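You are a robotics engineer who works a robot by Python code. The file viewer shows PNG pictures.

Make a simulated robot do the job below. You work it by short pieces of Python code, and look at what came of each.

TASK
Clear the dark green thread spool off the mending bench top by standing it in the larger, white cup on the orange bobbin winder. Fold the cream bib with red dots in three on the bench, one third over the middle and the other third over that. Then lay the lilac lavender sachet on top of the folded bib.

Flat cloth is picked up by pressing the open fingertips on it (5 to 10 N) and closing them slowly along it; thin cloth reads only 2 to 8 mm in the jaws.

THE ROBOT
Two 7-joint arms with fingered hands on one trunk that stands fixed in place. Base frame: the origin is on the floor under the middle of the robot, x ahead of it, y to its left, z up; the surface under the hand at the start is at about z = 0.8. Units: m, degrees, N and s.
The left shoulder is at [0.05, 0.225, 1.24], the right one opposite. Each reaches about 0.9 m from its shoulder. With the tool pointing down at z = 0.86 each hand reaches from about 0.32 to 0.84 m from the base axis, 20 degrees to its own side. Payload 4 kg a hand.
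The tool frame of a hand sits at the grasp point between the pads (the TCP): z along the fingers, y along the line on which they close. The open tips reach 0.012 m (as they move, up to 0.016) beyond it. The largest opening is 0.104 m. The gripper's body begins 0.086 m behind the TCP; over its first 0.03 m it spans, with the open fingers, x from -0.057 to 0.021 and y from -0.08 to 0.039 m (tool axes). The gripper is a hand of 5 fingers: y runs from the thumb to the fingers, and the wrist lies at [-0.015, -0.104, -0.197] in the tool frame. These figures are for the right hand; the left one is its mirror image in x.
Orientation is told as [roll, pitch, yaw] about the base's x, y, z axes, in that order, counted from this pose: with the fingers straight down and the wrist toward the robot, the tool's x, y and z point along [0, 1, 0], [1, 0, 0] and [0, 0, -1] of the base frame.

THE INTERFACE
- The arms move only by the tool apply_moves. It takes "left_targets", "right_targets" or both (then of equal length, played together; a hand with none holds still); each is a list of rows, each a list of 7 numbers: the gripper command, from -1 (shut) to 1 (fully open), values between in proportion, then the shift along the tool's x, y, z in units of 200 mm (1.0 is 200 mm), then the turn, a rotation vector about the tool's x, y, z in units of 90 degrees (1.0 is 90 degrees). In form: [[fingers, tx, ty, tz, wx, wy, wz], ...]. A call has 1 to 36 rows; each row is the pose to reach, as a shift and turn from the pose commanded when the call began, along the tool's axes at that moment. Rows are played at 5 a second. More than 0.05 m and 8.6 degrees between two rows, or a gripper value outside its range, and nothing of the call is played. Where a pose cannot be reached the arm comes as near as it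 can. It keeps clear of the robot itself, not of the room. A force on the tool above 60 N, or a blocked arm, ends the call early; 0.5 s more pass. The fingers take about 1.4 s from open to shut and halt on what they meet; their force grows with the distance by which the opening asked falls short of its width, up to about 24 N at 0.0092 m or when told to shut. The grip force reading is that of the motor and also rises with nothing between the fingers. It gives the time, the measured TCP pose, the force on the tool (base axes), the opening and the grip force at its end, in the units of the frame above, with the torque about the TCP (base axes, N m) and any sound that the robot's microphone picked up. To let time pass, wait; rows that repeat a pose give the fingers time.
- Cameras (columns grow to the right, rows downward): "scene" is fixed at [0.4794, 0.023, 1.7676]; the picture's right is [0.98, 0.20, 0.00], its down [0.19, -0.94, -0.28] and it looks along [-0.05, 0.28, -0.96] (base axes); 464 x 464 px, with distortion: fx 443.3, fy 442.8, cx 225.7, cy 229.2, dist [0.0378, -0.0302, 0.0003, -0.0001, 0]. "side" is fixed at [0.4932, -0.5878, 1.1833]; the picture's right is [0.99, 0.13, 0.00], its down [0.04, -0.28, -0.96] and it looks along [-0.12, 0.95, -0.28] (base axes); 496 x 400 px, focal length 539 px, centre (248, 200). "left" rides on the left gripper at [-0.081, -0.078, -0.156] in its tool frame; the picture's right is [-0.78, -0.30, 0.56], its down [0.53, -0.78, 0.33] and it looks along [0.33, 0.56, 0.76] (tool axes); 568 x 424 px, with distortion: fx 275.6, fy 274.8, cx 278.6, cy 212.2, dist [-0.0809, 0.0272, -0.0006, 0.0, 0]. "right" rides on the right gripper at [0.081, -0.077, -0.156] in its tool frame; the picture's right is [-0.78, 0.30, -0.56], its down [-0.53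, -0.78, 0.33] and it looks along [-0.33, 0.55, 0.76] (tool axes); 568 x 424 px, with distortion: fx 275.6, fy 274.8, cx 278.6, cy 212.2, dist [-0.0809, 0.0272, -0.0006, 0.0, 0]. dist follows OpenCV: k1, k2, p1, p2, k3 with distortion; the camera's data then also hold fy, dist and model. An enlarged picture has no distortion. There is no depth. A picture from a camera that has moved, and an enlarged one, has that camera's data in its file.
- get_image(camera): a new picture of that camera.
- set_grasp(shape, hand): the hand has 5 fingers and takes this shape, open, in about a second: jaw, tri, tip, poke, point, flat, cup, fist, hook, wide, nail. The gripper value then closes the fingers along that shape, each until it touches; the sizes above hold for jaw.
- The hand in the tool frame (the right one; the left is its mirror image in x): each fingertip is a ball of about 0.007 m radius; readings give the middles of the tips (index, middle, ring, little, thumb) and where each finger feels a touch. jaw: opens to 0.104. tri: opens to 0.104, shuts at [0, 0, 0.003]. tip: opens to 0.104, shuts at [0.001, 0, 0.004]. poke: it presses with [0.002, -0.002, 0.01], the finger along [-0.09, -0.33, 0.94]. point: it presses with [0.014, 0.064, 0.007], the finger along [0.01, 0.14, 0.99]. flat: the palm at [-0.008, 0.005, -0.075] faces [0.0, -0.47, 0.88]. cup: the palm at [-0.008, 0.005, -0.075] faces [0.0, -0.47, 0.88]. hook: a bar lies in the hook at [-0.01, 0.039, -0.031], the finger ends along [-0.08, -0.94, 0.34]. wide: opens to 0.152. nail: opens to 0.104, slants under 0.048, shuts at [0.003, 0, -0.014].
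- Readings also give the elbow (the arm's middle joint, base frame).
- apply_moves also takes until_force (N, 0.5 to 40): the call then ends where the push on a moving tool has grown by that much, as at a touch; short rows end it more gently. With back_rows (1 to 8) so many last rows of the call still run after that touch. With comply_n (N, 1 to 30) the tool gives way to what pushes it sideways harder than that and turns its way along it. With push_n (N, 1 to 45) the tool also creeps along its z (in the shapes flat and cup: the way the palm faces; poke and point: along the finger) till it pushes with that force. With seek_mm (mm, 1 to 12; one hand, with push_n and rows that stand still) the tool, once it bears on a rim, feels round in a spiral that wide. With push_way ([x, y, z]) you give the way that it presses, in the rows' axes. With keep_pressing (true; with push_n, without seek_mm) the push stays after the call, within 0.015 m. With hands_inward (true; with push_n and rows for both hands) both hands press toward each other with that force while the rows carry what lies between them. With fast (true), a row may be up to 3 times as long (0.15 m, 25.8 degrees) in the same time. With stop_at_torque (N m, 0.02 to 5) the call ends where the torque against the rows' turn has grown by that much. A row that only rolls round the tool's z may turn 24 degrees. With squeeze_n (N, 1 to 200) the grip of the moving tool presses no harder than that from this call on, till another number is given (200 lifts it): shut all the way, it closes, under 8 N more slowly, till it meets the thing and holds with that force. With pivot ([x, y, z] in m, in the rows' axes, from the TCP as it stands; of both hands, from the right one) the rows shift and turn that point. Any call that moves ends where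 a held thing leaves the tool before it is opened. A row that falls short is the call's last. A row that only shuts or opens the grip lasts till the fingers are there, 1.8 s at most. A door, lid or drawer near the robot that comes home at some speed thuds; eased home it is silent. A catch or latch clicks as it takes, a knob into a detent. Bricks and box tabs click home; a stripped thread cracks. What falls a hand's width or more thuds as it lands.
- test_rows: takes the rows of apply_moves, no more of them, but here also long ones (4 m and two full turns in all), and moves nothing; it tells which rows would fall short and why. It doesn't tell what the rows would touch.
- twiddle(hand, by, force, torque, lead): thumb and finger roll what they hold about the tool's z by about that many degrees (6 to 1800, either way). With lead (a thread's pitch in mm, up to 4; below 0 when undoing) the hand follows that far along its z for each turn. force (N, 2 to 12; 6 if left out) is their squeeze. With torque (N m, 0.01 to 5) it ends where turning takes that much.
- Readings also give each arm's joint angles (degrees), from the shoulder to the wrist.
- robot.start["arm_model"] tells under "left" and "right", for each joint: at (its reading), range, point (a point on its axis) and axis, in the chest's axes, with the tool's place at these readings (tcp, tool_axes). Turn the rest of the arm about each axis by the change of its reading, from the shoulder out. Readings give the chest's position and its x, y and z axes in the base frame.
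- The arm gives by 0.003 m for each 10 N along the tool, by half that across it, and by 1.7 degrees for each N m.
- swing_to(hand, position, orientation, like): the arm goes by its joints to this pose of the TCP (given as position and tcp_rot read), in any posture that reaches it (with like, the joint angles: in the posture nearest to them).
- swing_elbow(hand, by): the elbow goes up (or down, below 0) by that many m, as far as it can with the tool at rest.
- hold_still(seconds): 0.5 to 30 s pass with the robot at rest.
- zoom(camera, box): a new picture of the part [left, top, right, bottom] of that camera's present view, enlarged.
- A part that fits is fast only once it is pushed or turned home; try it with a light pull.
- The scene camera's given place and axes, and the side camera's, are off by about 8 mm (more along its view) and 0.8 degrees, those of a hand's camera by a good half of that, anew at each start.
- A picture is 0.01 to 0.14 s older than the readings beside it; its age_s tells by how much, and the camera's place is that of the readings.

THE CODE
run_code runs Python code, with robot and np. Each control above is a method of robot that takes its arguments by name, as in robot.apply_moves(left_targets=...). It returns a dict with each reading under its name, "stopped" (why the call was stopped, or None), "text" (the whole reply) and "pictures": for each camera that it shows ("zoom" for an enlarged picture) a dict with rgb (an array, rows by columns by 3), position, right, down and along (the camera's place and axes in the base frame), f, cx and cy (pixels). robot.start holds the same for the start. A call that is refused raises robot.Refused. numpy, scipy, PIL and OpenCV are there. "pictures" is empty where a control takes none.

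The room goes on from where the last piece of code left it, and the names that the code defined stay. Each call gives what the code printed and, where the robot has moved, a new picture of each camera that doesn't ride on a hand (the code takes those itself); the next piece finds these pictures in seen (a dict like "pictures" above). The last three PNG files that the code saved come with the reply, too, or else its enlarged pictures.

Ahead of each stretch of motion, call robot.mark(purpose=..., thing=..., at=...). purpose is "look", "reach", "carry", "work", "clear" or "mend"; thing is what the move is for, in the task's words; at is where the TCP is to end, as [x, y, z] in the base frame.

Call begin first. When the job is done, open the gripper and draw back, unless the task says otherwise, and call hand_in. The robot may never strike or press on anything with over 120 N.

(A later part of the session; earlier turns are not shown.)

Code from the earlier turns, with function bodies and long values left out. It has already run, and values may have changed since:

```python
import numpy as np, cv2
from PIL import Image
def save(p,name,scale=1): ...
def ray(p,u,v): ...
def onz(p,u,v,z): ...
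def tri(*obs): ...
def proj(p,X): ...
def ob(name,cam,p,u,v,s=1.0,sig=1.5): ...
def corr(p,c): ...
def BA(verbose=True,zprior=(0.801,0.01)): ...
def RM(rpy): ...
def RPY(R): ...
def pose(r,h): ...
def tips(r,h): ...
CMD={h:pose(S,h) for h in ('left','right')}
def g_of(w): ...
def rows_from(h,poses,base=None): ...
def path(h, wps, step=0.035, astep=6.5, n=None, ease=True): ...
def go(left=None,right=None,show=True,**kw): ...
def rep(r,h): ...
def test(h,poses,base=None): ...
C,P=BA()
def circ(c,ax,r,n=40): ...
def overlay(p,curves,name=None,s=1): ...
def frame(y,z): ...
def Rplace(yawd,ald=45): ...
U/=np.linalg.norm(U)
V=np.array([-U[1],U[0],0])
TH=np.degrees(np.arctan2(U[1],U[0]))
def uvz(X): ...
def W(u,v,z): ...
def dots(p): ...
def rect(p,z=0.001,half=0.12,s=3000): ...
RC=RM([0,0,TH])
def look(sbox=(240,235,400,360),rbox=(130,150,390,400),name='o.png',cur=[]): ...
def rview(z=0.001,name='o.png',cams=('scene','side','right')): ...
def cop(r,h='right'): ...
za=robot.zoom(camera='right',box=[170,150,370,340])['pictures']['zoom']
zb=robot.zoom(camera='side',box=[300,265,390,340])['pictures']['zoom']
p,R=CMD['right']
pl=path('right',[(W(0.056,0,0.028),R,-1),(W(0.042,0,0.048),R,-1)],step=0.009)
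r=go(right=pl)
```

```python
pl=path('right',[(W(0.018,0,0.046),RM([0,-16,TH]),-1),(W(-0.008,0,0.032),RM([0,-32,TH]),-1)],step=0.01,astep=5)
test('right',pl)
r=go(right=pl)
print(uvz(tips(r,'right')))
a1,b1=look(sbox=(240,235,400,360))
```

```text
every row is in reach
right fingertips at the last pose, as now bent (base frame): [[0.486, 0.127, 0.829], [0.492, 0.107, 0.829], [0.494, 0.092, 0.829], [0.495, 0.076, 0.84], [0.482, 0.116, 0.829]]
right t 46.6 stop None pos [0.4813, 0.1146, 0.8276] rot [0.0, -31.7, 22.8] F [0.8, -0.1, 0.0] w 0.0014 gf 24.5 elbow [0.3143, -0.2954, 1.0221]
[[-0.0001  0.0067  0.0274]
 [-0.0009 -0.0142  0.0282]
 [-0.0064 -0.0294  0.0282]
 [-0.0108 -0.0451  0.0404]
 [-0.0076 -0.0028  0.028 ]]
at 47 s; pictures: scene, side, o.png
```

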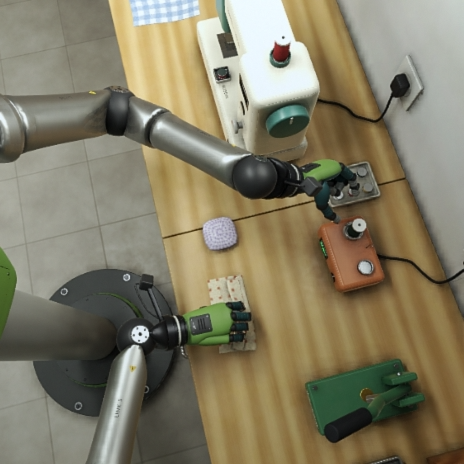

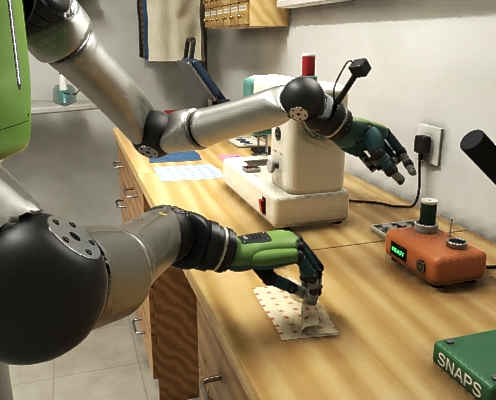

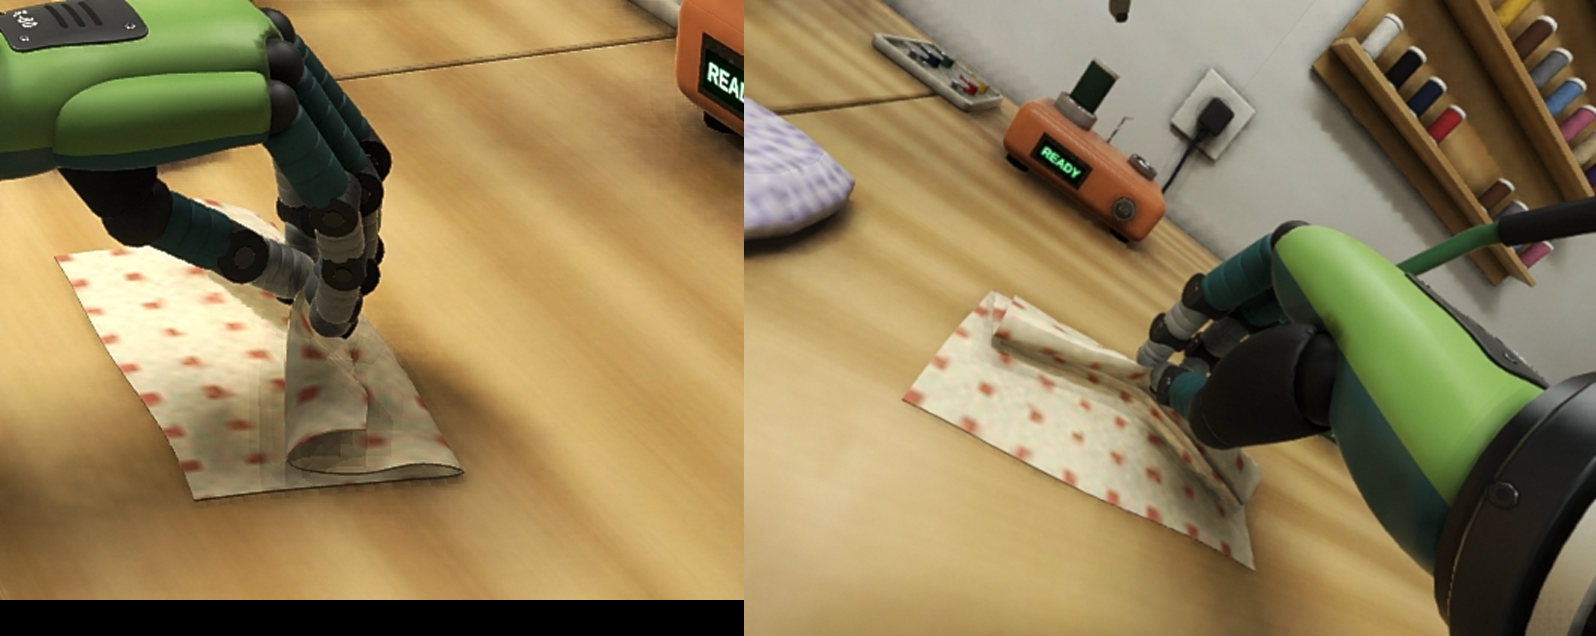

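```python
p,R=CMD['right']
robot.mark(purpose='clear',thing='cream bib with red dots',at=W(-0.02,0,0.075).tolist())
pl=[(p+[0,0,0.001],R,g_of(0.012)),(p+[0,0,0.004]-U*0.002,R,g_of(0.026))]
pl+=[(W(-0.013,0,0.042),RM([0,-29,TH]),g_of(0.034)),(W(-0.017,0,0.058),RM([0,-25,TH]),g_of(0.034)),(W(-0.02,0,0.072),RM([0,-21,TH]),g_of(0.034))]
r=go(right=pl)
a1,b1=look(sbox=(240,235,400,360),name='p.png');rview()
```

```text
right t 48.6 stop None pos [0.4689, 0.1133, 0.8672] rot [-0.1, -20.5, 22.9] F [0.0, -0.5, 0.1] w 0.0338 gf 0.1 elbow [0.3408, -0.2935, 1.0522]
at 49 s; pictures: scene, side, p.png, o.png
```

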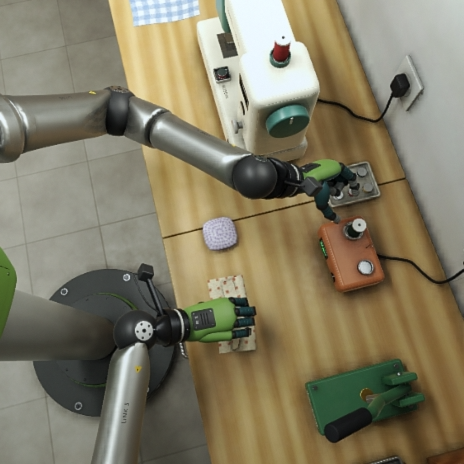

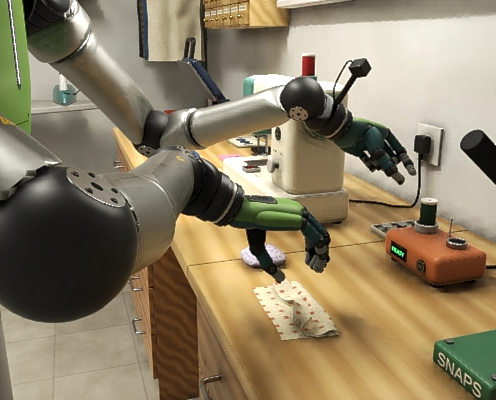

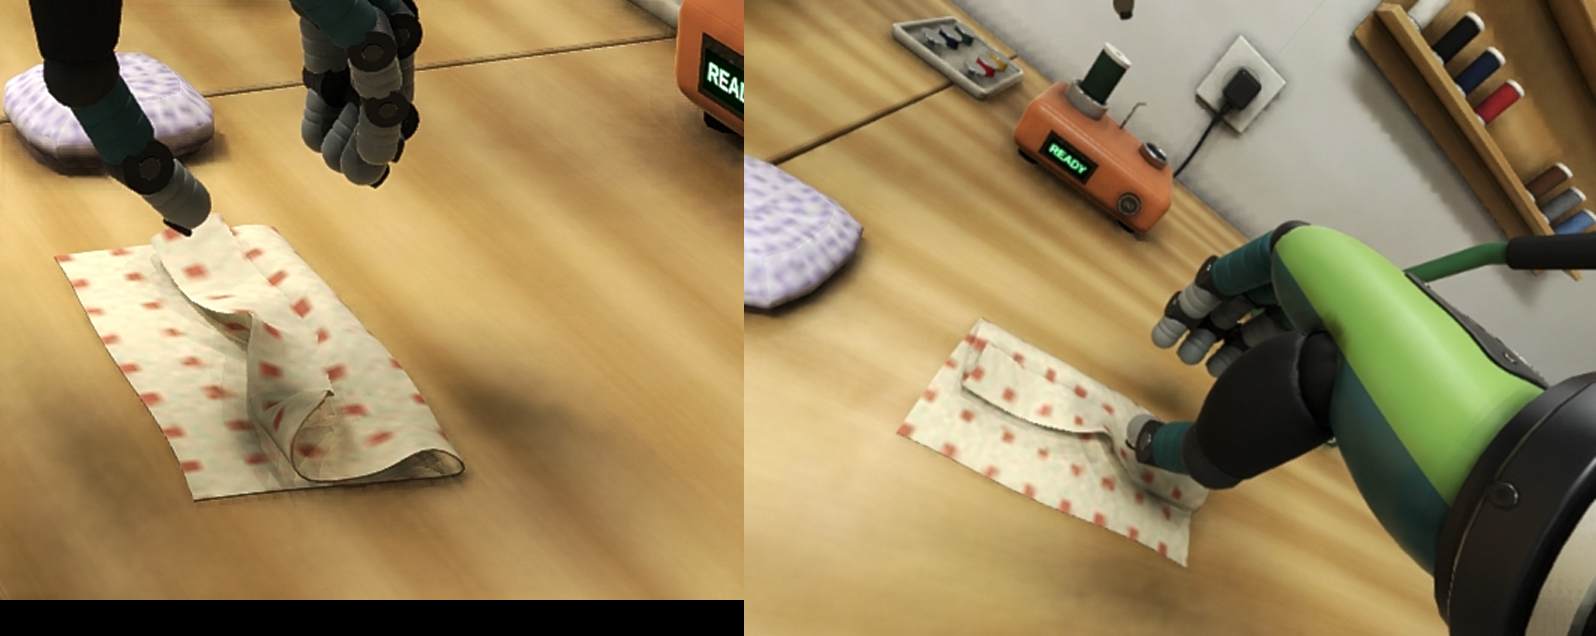

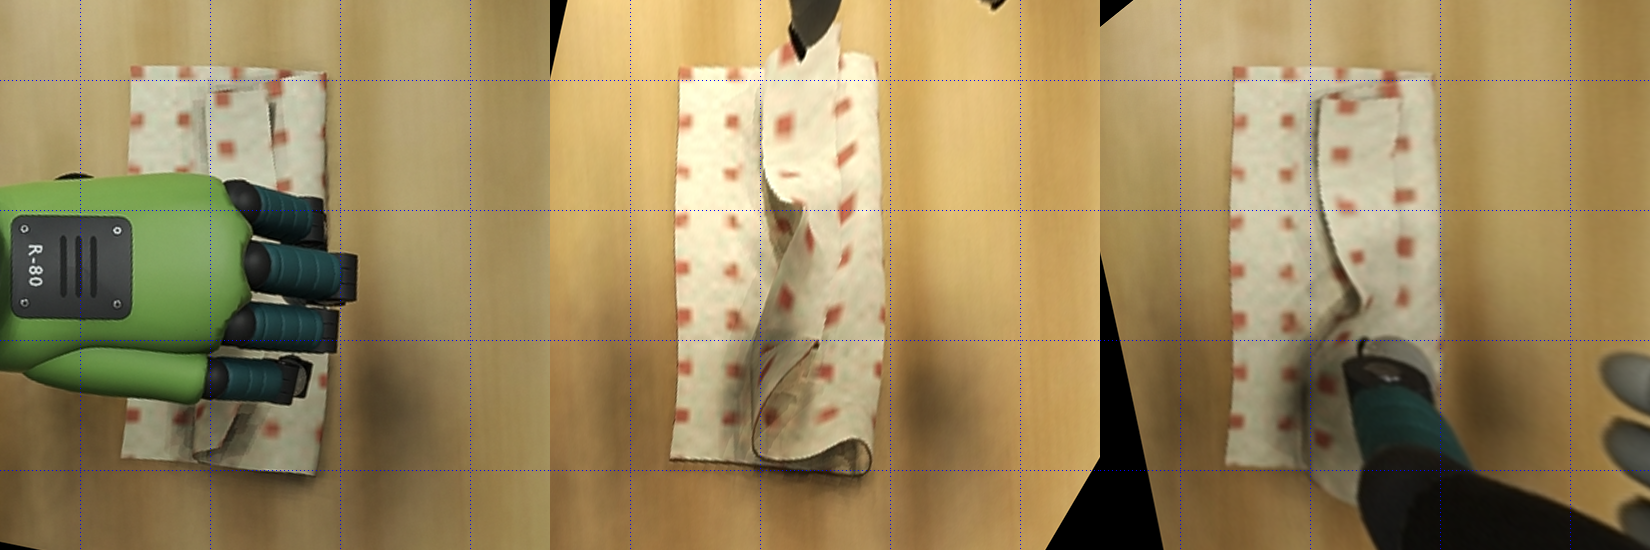

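```python
za=corr(robot.zoom(camera='right',box=[90,200,330,390])['pictures']['zoom'],C['right']);save(za,'za.png',2)
zb=corr(robot.zoom(camera='side',box=[255,272,345,345])['pictures']['zoom'],C['side']);save(zb,'zb.png',2)
zc=corr(robot.zoom(camera='scene',box=[195,268,285,358])['pictures']['zoom'],C['scene']);save(zc,'zc.png',2)
```

```text
at 49 s; pictures: za.png, zb.png, zc.png
```

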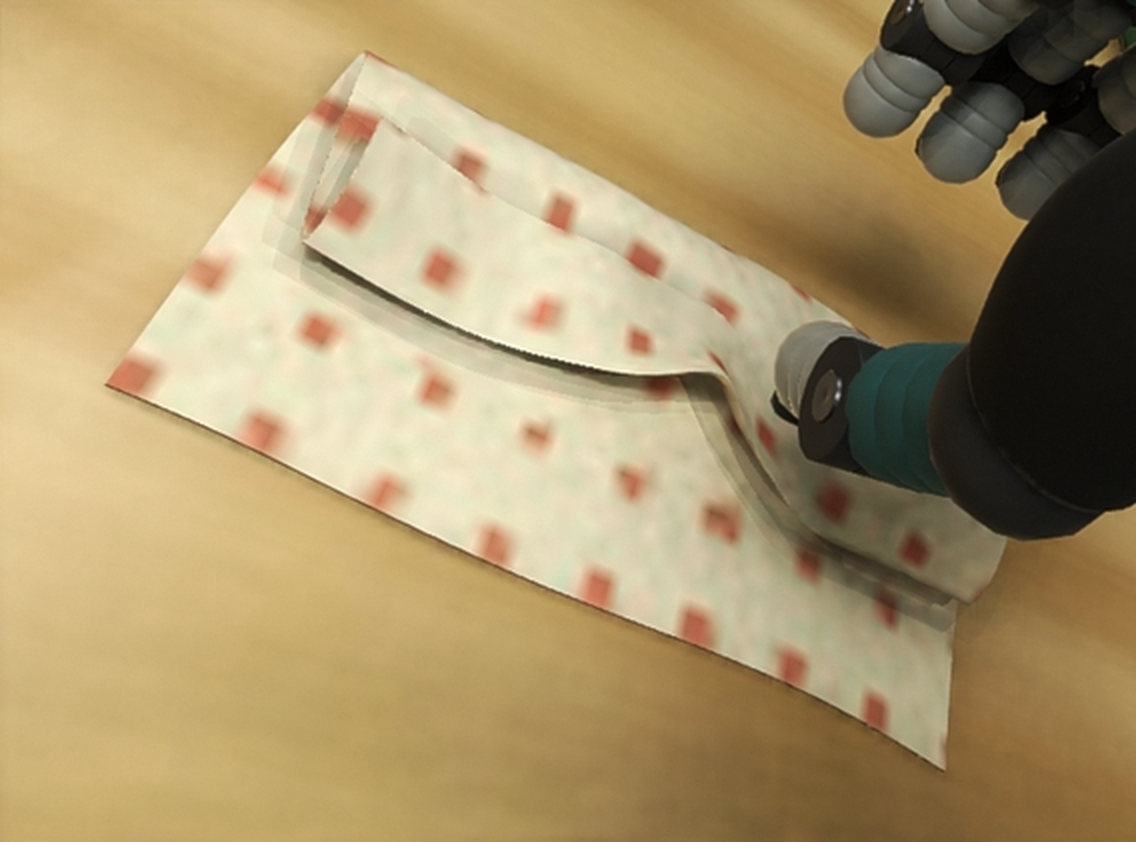

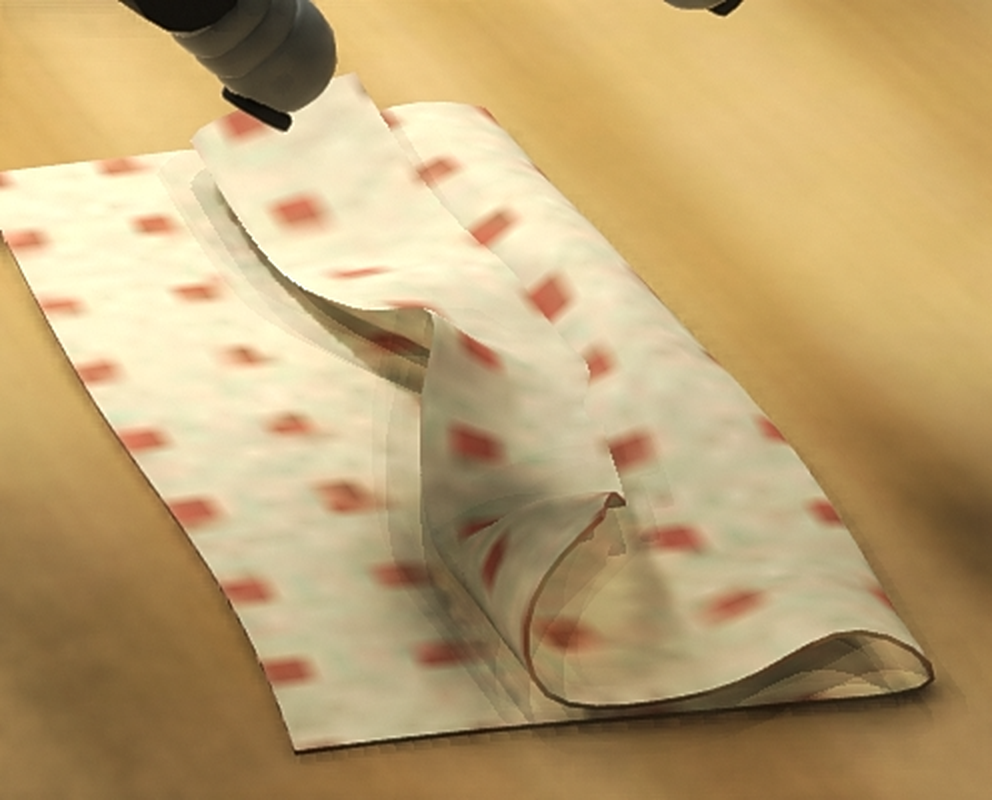

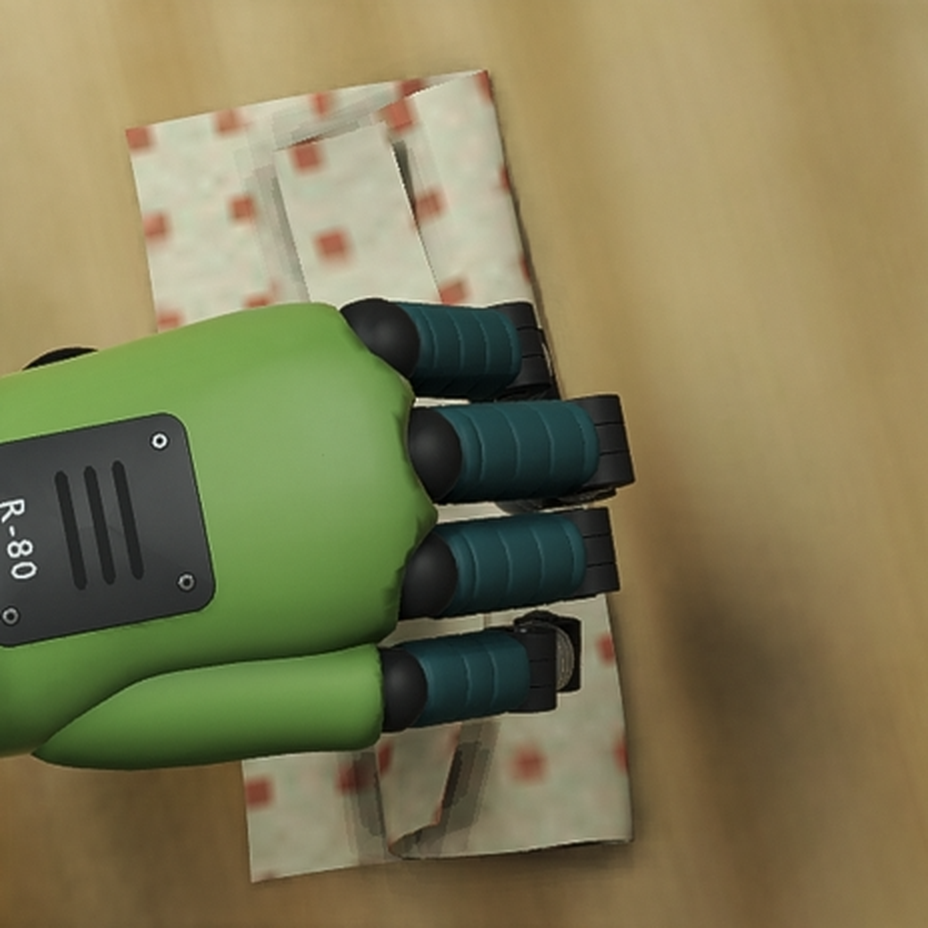

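```python
def T2(*obs,s=2):
    X,e=tri(*[(p,(u+.5)/s-.5,(v+.5)/s-.5) for p,u,v in obs]);return np.round(uvz(X)*1000,1),e
print('B',T2((za,383,118),(zb,353,72),(zc,385,121)))
print('C',T2((zb,615,497),(zc,437,820)))
print('pucker',T2((za,722,372),(zb,437,313)))
print('edge mid',T2((za,727,322),(zb,588,370)))
print('ridge left',T2((za,305,240),(zb,192,140),(zc,275,150)))
print('hem dots',T2((za,438,270),(zb,297,212),(zc,332,246)),T2((za,541,313),(zb,357,273)),T2((za,639,341),(zb,412,306)),T2((za,765,437),(zb,476,444)))
print('flap dots',T2((za,468,165),(zb,436,170),(zc,428,205)),T2((za,561,213),(zb,493,228)),T2((za,644,259),(zb,549,298)),T2((za,720,307),(zb,596,362)))
print('A',T2((za,105,385),(zc,126,129)),'D',T2((za,945,770),(zb,296,751),(zc,252,881)))
print('crease L',T2((za,365,52),(zc,487,70)),'crease R',T2((zb,933,678),(zc,633,840)))
```

```text
B (array([-3.8, 71.6, 16.3]), [0.0008, 0.0008, 0.0003])
C (array([-22. , -69.5,  26.6]), [0.0008, 0.0008])
pucker (array([-18.6,  -3.6,  17.9]), [0.0008, 0.0008])
edge mid (array([ 1. , -7.2,  8.5]), [0.0004, 0.0004])
ridge left (array([-27.6,  71.4,   8.7]), [0.0009, 0.001, 0.0003])
hem dots (array([-19.6,  49.6,   6.8]), [0.0009, 0.0008, 0.0002]) (array([-17.6,  29.6,   7.1]), [0.0008, 0.0008]) (array([-16.3,  11.4,  11.2]), [0.001, 0.001]) (array([-19.5, -20.9,   8. ]), [0.0007, 0.0007])
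flap dots (array([ 2.2, 53.6,  8.9]), [0.0012, 0.0009, 0.0005]) (array([ 3.4, 33.7,  9.1]), [0.0008, 0.0008]) (array([ 4.2, 14.2,  8.2]), [0.0009, 0.0009]) (array([ 3.2, -4.8,  8.3]), [0.0007, 0.0007])
A (array([-57.6,  83.4,   2.3]), [0.0002, 0.0002]) D (array([-61.6, -73.9,   2.2]), [0.0012, 0.0011, 0.0009])
crease L (array([20.3, 80.1,  3.7]), [0.0002, 0.0002]) crease R (array([ 16.2, -80.6,   2.6]), [0.0001, 0.0001])
at 49 s; pictures: none, as the robot has not moved
```

```python
za2=corr(robot.zoom(camera='side',box=[285,295,330,340])['pictures']['zoom'],C['side'])
zc2=corr(robot.zoom(camera='scene',box=[218,325,258,360])['pictures']['zoom'],C['scene'])
cs=[]
for (u,v) in [(445,785),(452,755),(460,725)]:
    cs.append(np.array([onz(zc,u/2,v/2,0.8005+z) for z in (0.005,0.01,0.015,0.02,0.025)]))
    print(uvz(cs[-1])*1000)
pts=[x[None] for c in cs for x in c]
ia=overlay(za2,cs+pts,s=2);ib=overlay(zc2,[],s=800/464)
Image.fromarray(np.hstack([ia,ib[:800]])).save('o.png')
```

```text
[[-19.1059 -62.4891   5.    ]
 [-19.2513 -62.6129  10.    ]
 [-19.3967 -62.7367  15.    ]
 [-19.542  -62.8604  20.    ]
 [-19.6874 -62.9842  25.    ]]
[[-16.4718 -56.969    5.    ]
 [-16.6309 -57.1214  10.    ]
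 [-16.7899 -57.2738  15.    ]
 [-16.949  -57.4262  20.    ]
 [-17.108  -57.5787  25.    ]]
[[-13.6279 -51.4702   5.    ]
 [-13.8017 -51.6511  10.    ]
 [-13.9755 -51.8321  15.    ]
 [-14.1493 -52.0131  20.    ]
 [-14.3231 -52.194   25.    ]]
at 49 s; pictures: o.png
```

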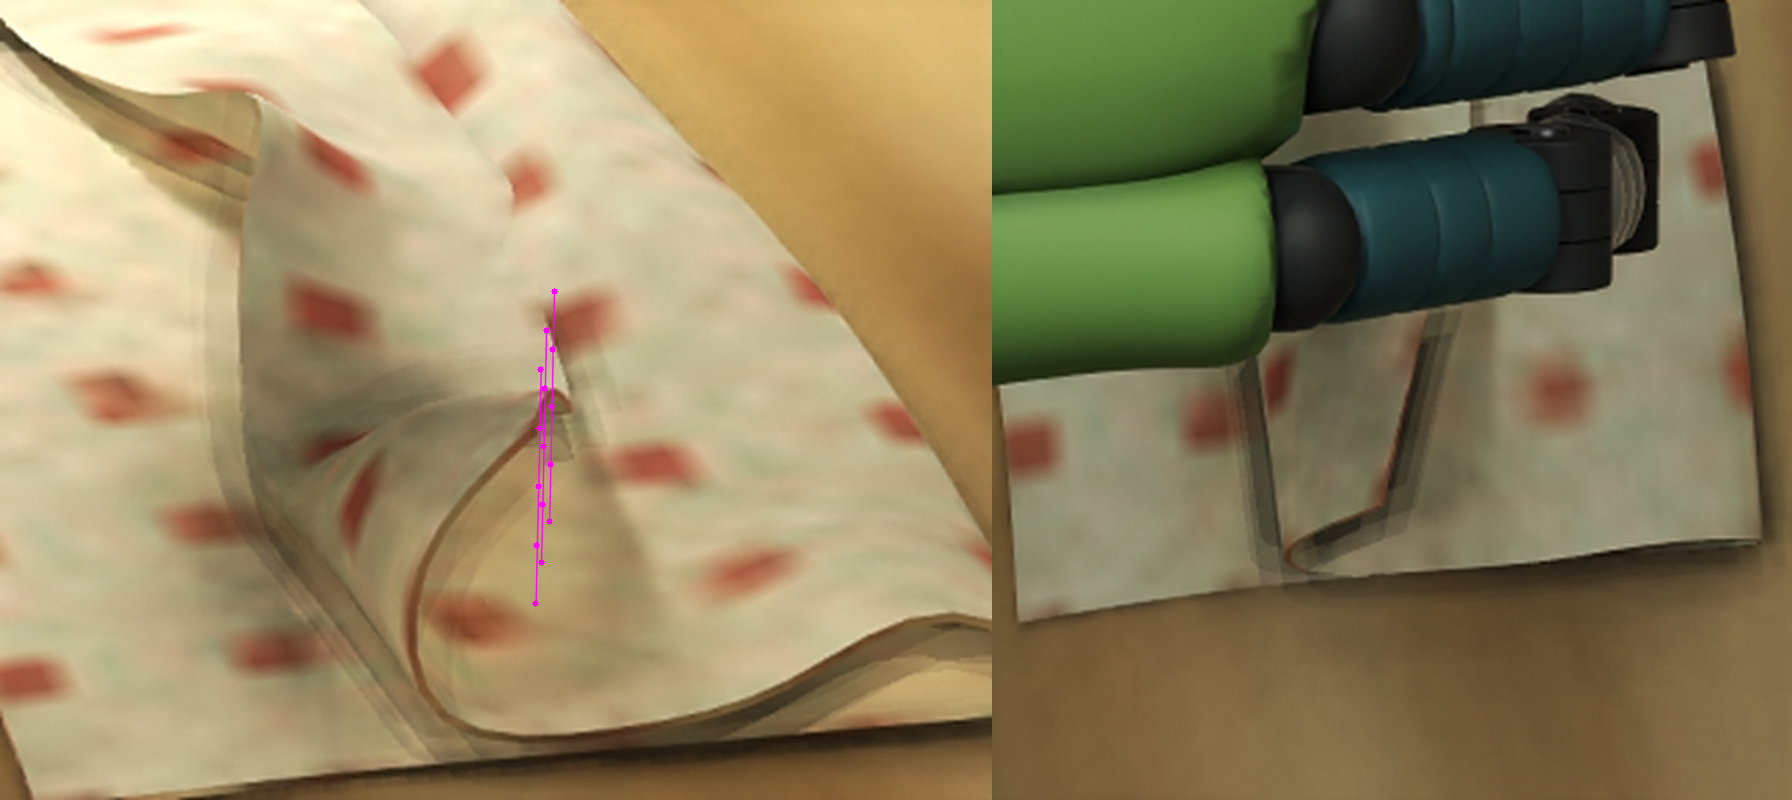

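```python
w=0.030;g=g_of(w)
def TI(u,v,z,w=0.030): return W(u-(w/2+0.007),v-0.006,z+0.004)
robot.mark(purpose='mend',thing='cream bib with red dots',at=TI(-0.016,0.004,0.014).tolist())
pl=path('right',[(TI(0.0,-0.05,0.05),RM([0,-8,TH]),g),(TI(-0.002,-0.067,0.028),RC,g),(TI(-0.005,-0.067,0.0135),RC,g),(TI(-0.015,-0.056,0.013),RC,g)],step=0.014,astep=5)
test('right',pl)
r=go(right=pl)
print(uvz(tips(r,'right')))
a1,b1=look(sbox=(250,255,370,355),name='p.png')
```

```text
every row is in reach
right fingertips at the last pose, as now bent (base frame): [[0.498, 0.062, 0.808], [0.504, 0.046, 0.809], [0.51, 0.031, 0.813], [0.519, 0.018, 0.824], [0.455, 0.037, 0.81]]
right t 51.4 stop None pos [0.4799, 0.0462, 0.8147] rot [0.1, 0.3, 22.6] F [-0.2, 0.9, 0.8] w 0.0308 gf 0.0 elbow [0.3419, -0.3266, 1.0768]
[[-0.0147 -0.059   0.0101]
 [-0.0149 -0.0757  0.0105]
 [-0.0136 -0.0922  0.0139]
 [-0.0112 -0.1081  0.0257]
 [-0.0592 -0.0651  0.0112]]
at 51 s; pictures: scene, side, p.png
```

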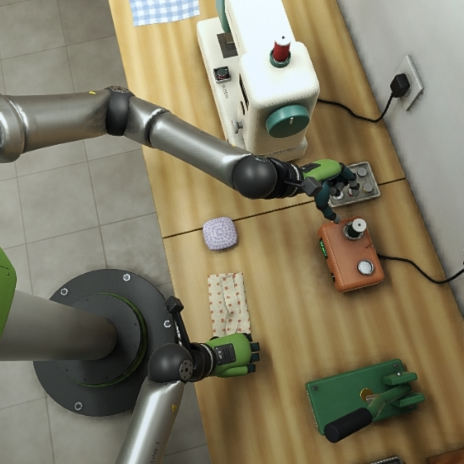

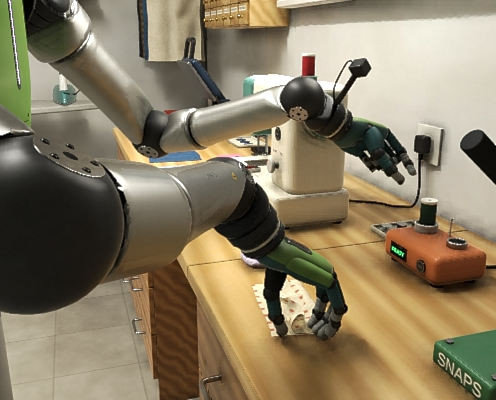

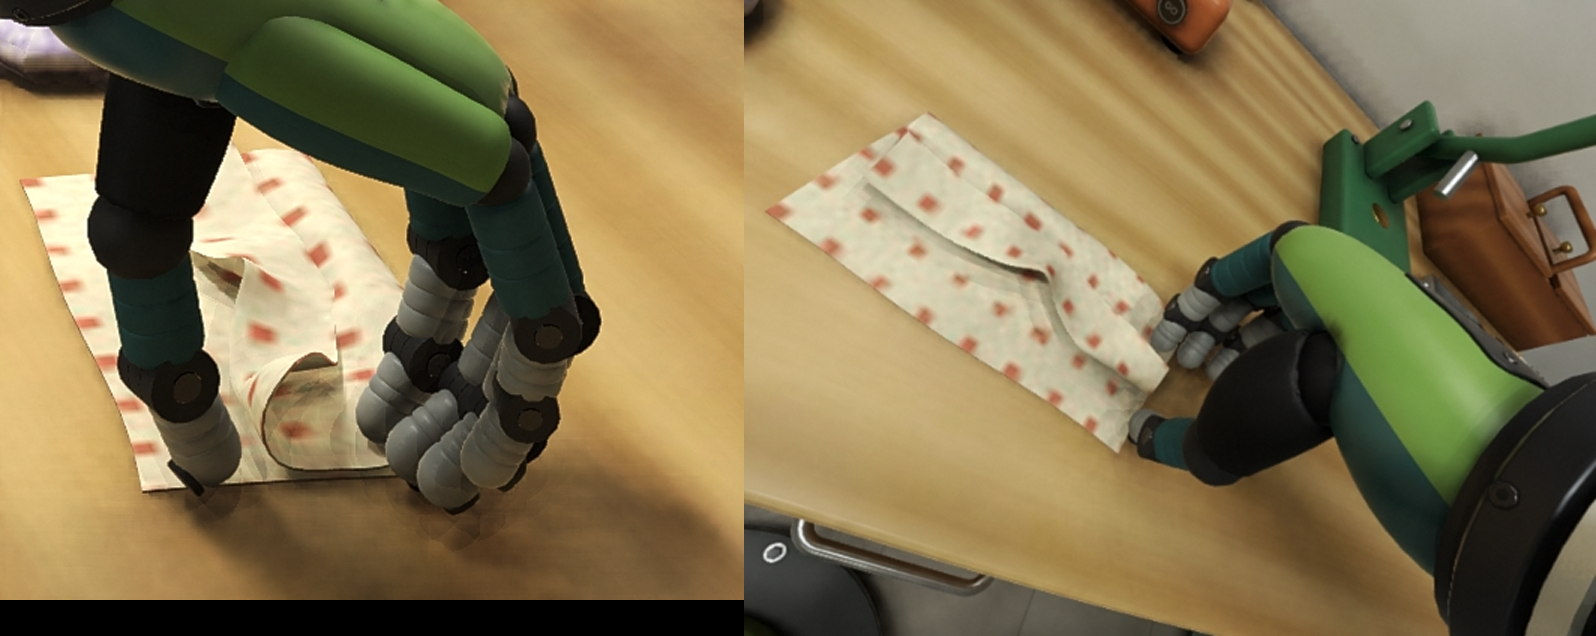

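```python
print(CMD['right'][0],pose(r,'right')[0])
CMD['right']=pose(r,'right')
rview(z=0.002)
za=corr(robot.zoom(camera='right',box=[150,150,330,310])['pictures']['zoom'],C['right']);save(za,'za.png',2)
zb=corr(robot.zoom(camera='side',box=[265,285,335,345])['pictures']['zoom'],C['side']);save(zb,'zb.png',2)
```

```text
[0.4784 0.0486 0.8175] [0.4799 0.0462 0.8147]
at 51 s; pictures: o.png, za.png, zb.png
```

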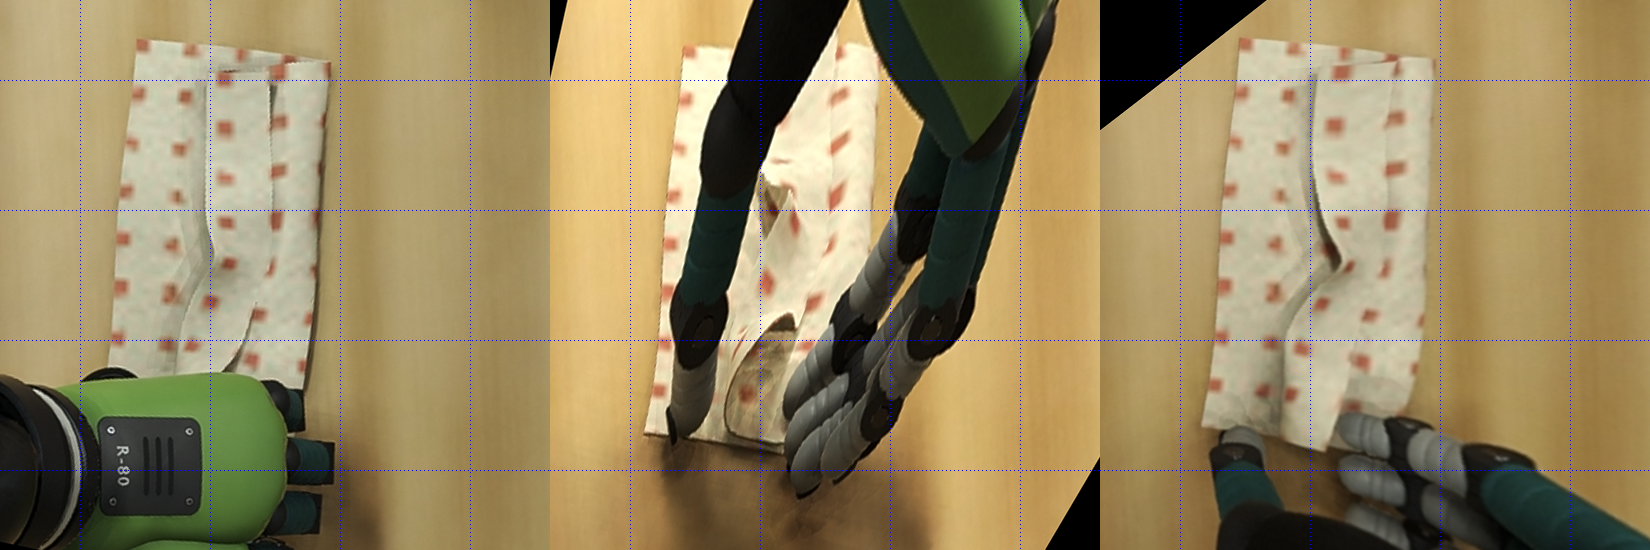

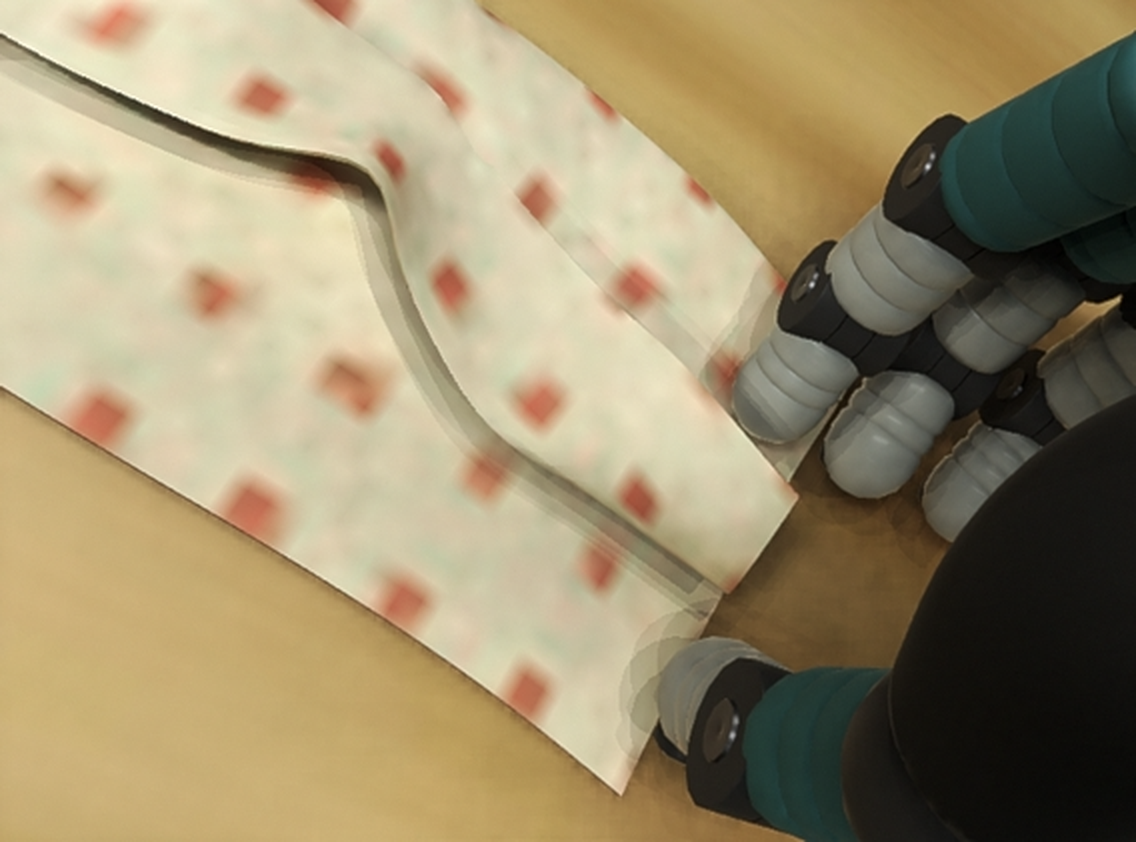

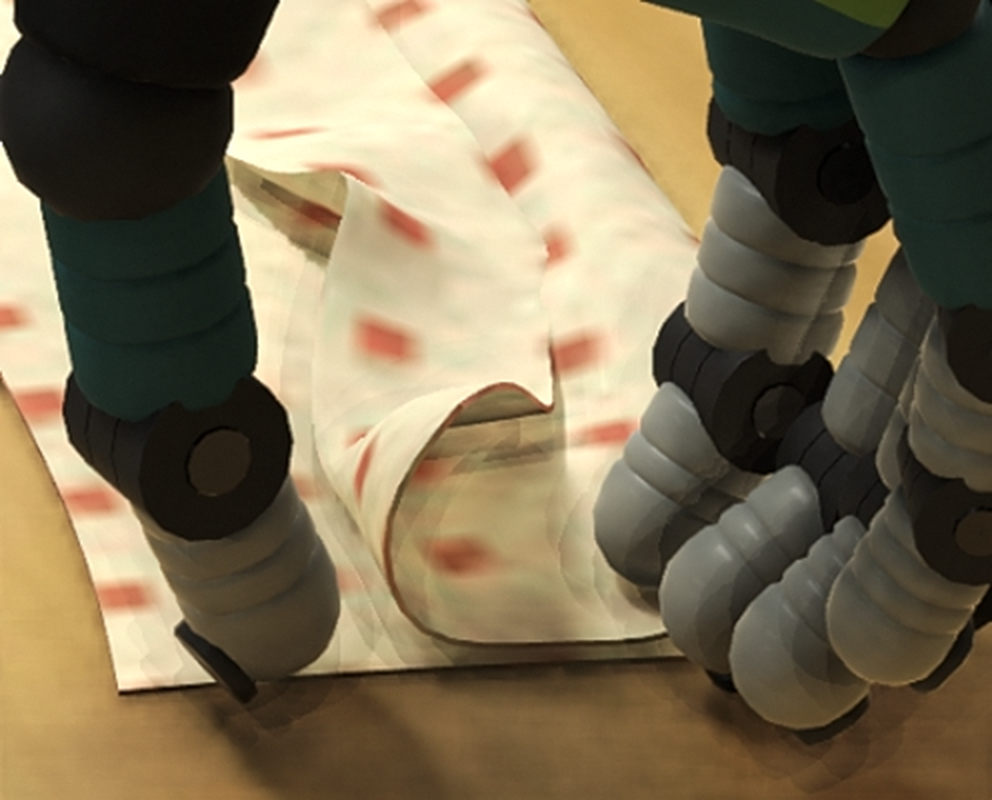

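```python
p,R=CMD['right'];ix=uvz(tips(r,'right')[0]);print(ix)
def DI(u,v,z): return p+U*(u-ix[0])+V*(v-ix[1])+np.array([0,0,z-ix[2]])
pl=[(DI(ix[0],ix[1],0.0142),R,g)]*1+[(DI(*x),R,g) for x in [(-0.017,-0.058,0.0145),(-0.022,-0.055,0.0145),(-0.025,-0.049,0.0145),(-0.025,-0.041,0.0145),(-0.024,-0.033,0.0145),(-0.022,-0.026,0.0145)]]
r=go(right=pl)
print(uvz(tips(r,'right')))
a1,b1=look(sbox=(250,255,370,355),name='p.png')
za=corr(robot.zoom(camera='right',box=[150,150,330,310])['pictures']['zoom'],C['right']);save(za,'za.png',1.5)
```

```text
[-0.0147 -0.059   0.0101]
right t 53.1 stop None pos [0.4595, 0.0736, 0.8164] rot [0.1, 0.3, 22.6] F [0.3, -0.4, -0.5] w 0.0308 gf 0.0 elbow [0.3455, -0.3048, 1.0696]
[[-0.0228 -0.0258  0.0118]
 [-0.023  -0.0425  0.0122]
 [-0.0217 -0.0591  0.0156]
 [-0.0193 -0.0749  0.0274]
 [-0.0674 -0.0319  0.0129]]
at 53 s; pictures: scene, side, p.png, za.png
```

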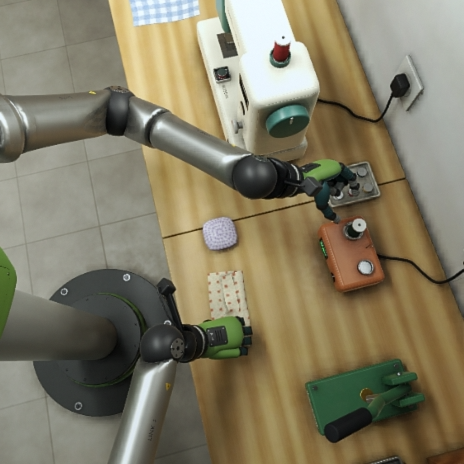

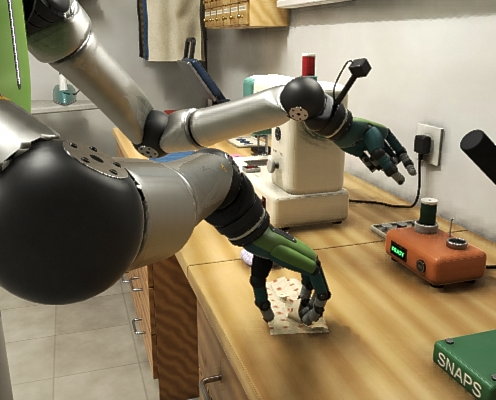

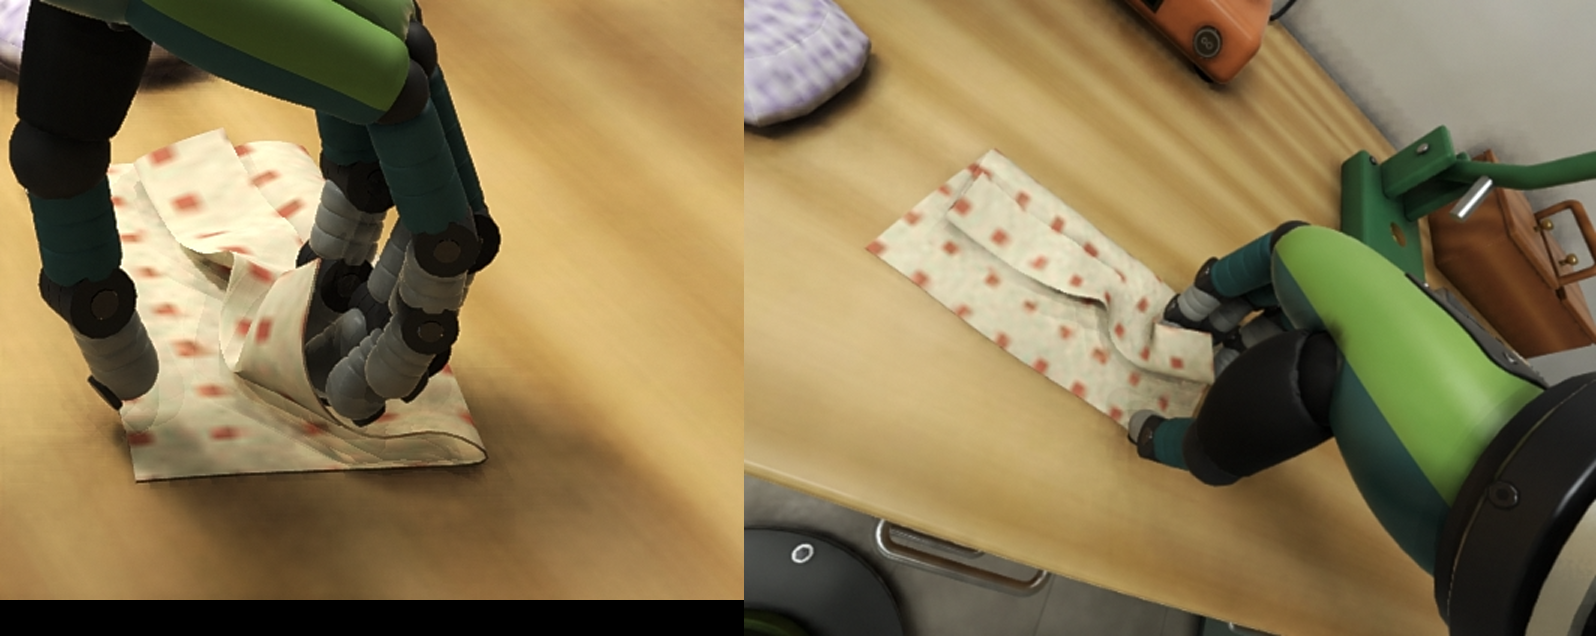

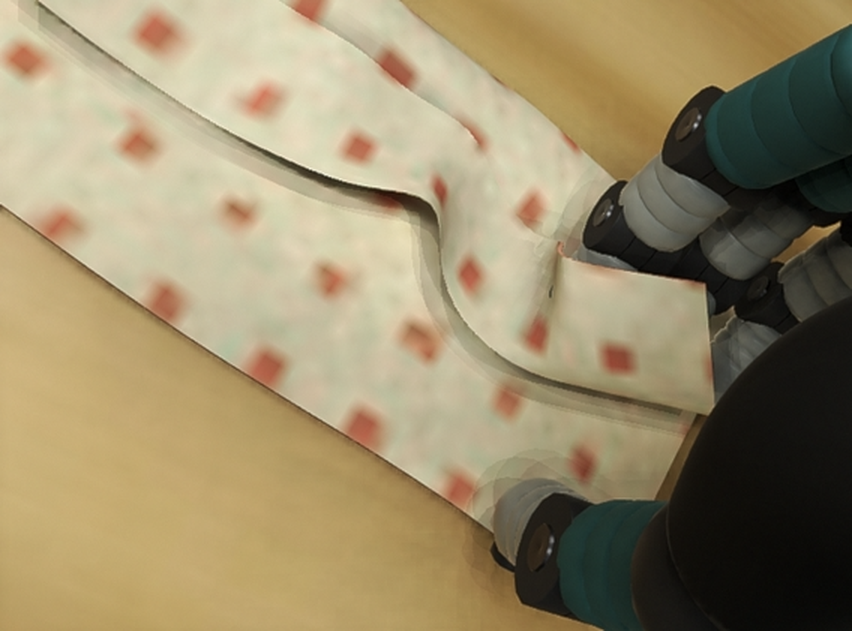

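```python
CMD['right']=pose(r,'right');p,R=CMD['right']
pl=[(p+[0,0,0.004]+U*0.003,R,g_of(0.023)),(p+[0,0,0.007]+U*0.007,R,g_of(0.015)),(p+[0,0,0.009]+U*0.011,R,g_of(0.007)),(p+[0,0,0.010]+U*0.013,R,-1),(p+[0,0,0.010]+U*0.013,R,-1),(p+[0,0,0.010]+U*0.013,R,-1)]
r=go(right=pl)
print(uvz(tips(r,'right')))
a1,b1=look(sbox=(250,255,370,355),name='p.png')
za=corr(robot.zoom(camera='right',box=[150,150,330,310])['pictures']['zoom'],C['right']);save(za,'za.png',1.5)
```

```text
right t 54.8 stop None pos [0.4707, 0.0798, 0.8272] rot [0.2, 0.3, 22.6] F [-0.4, -0.8, -0.8] w 0.0 gf 0.1 elbow [0.3525, -0.2981, 1.0745]
[[-0.0283 -0.0243  0.0231]
 [-0.03   -0.0409  0.0215]
 [-0.0323 -0.0575  0.0254]
 [-0.029  -0.0737  0.0387]
 [-0.0428 -0.03    0.023 ]]
at 57 s; pictures: scene, side, p.png, za.png
```

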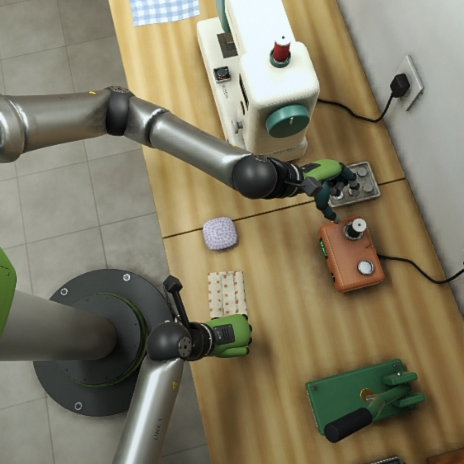

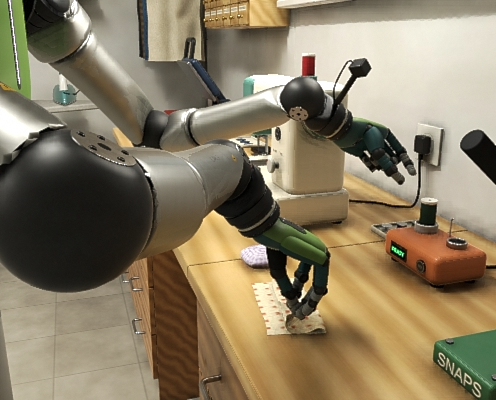

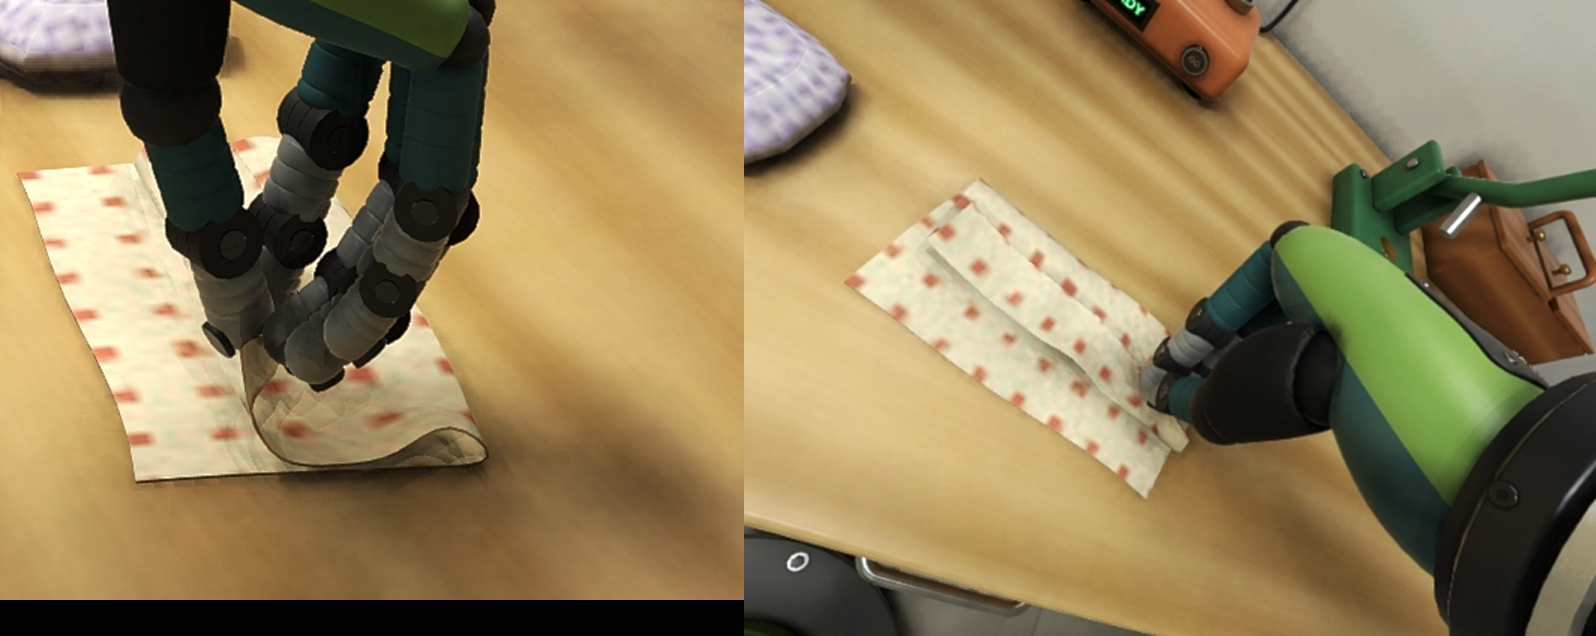

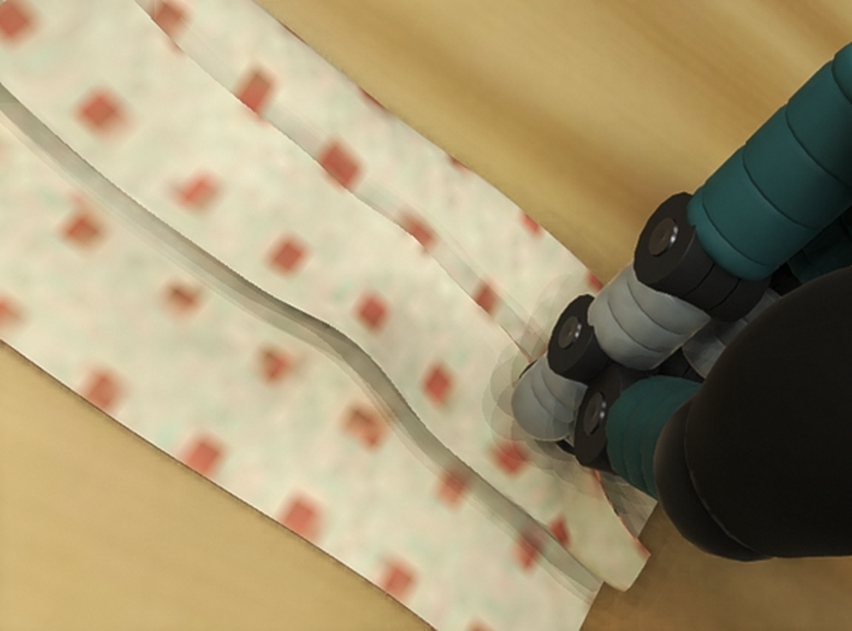

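```python
CMD['right']=pose(r,'right')
rview(z=0.004)
za=corr(robot.zoom(camera='right',box=[60,110,320,340])['pictures']['zoom'],C['right']);save(za,'za.png',2)
zb=corr(robot.zoom(camera='side',box=[250,270,340,345])['pictures']['zoom'],C['side']);save(zb,'zb.png',2)
```

```text
at 63 s; pictures: o.png, za.png, zb.png
```

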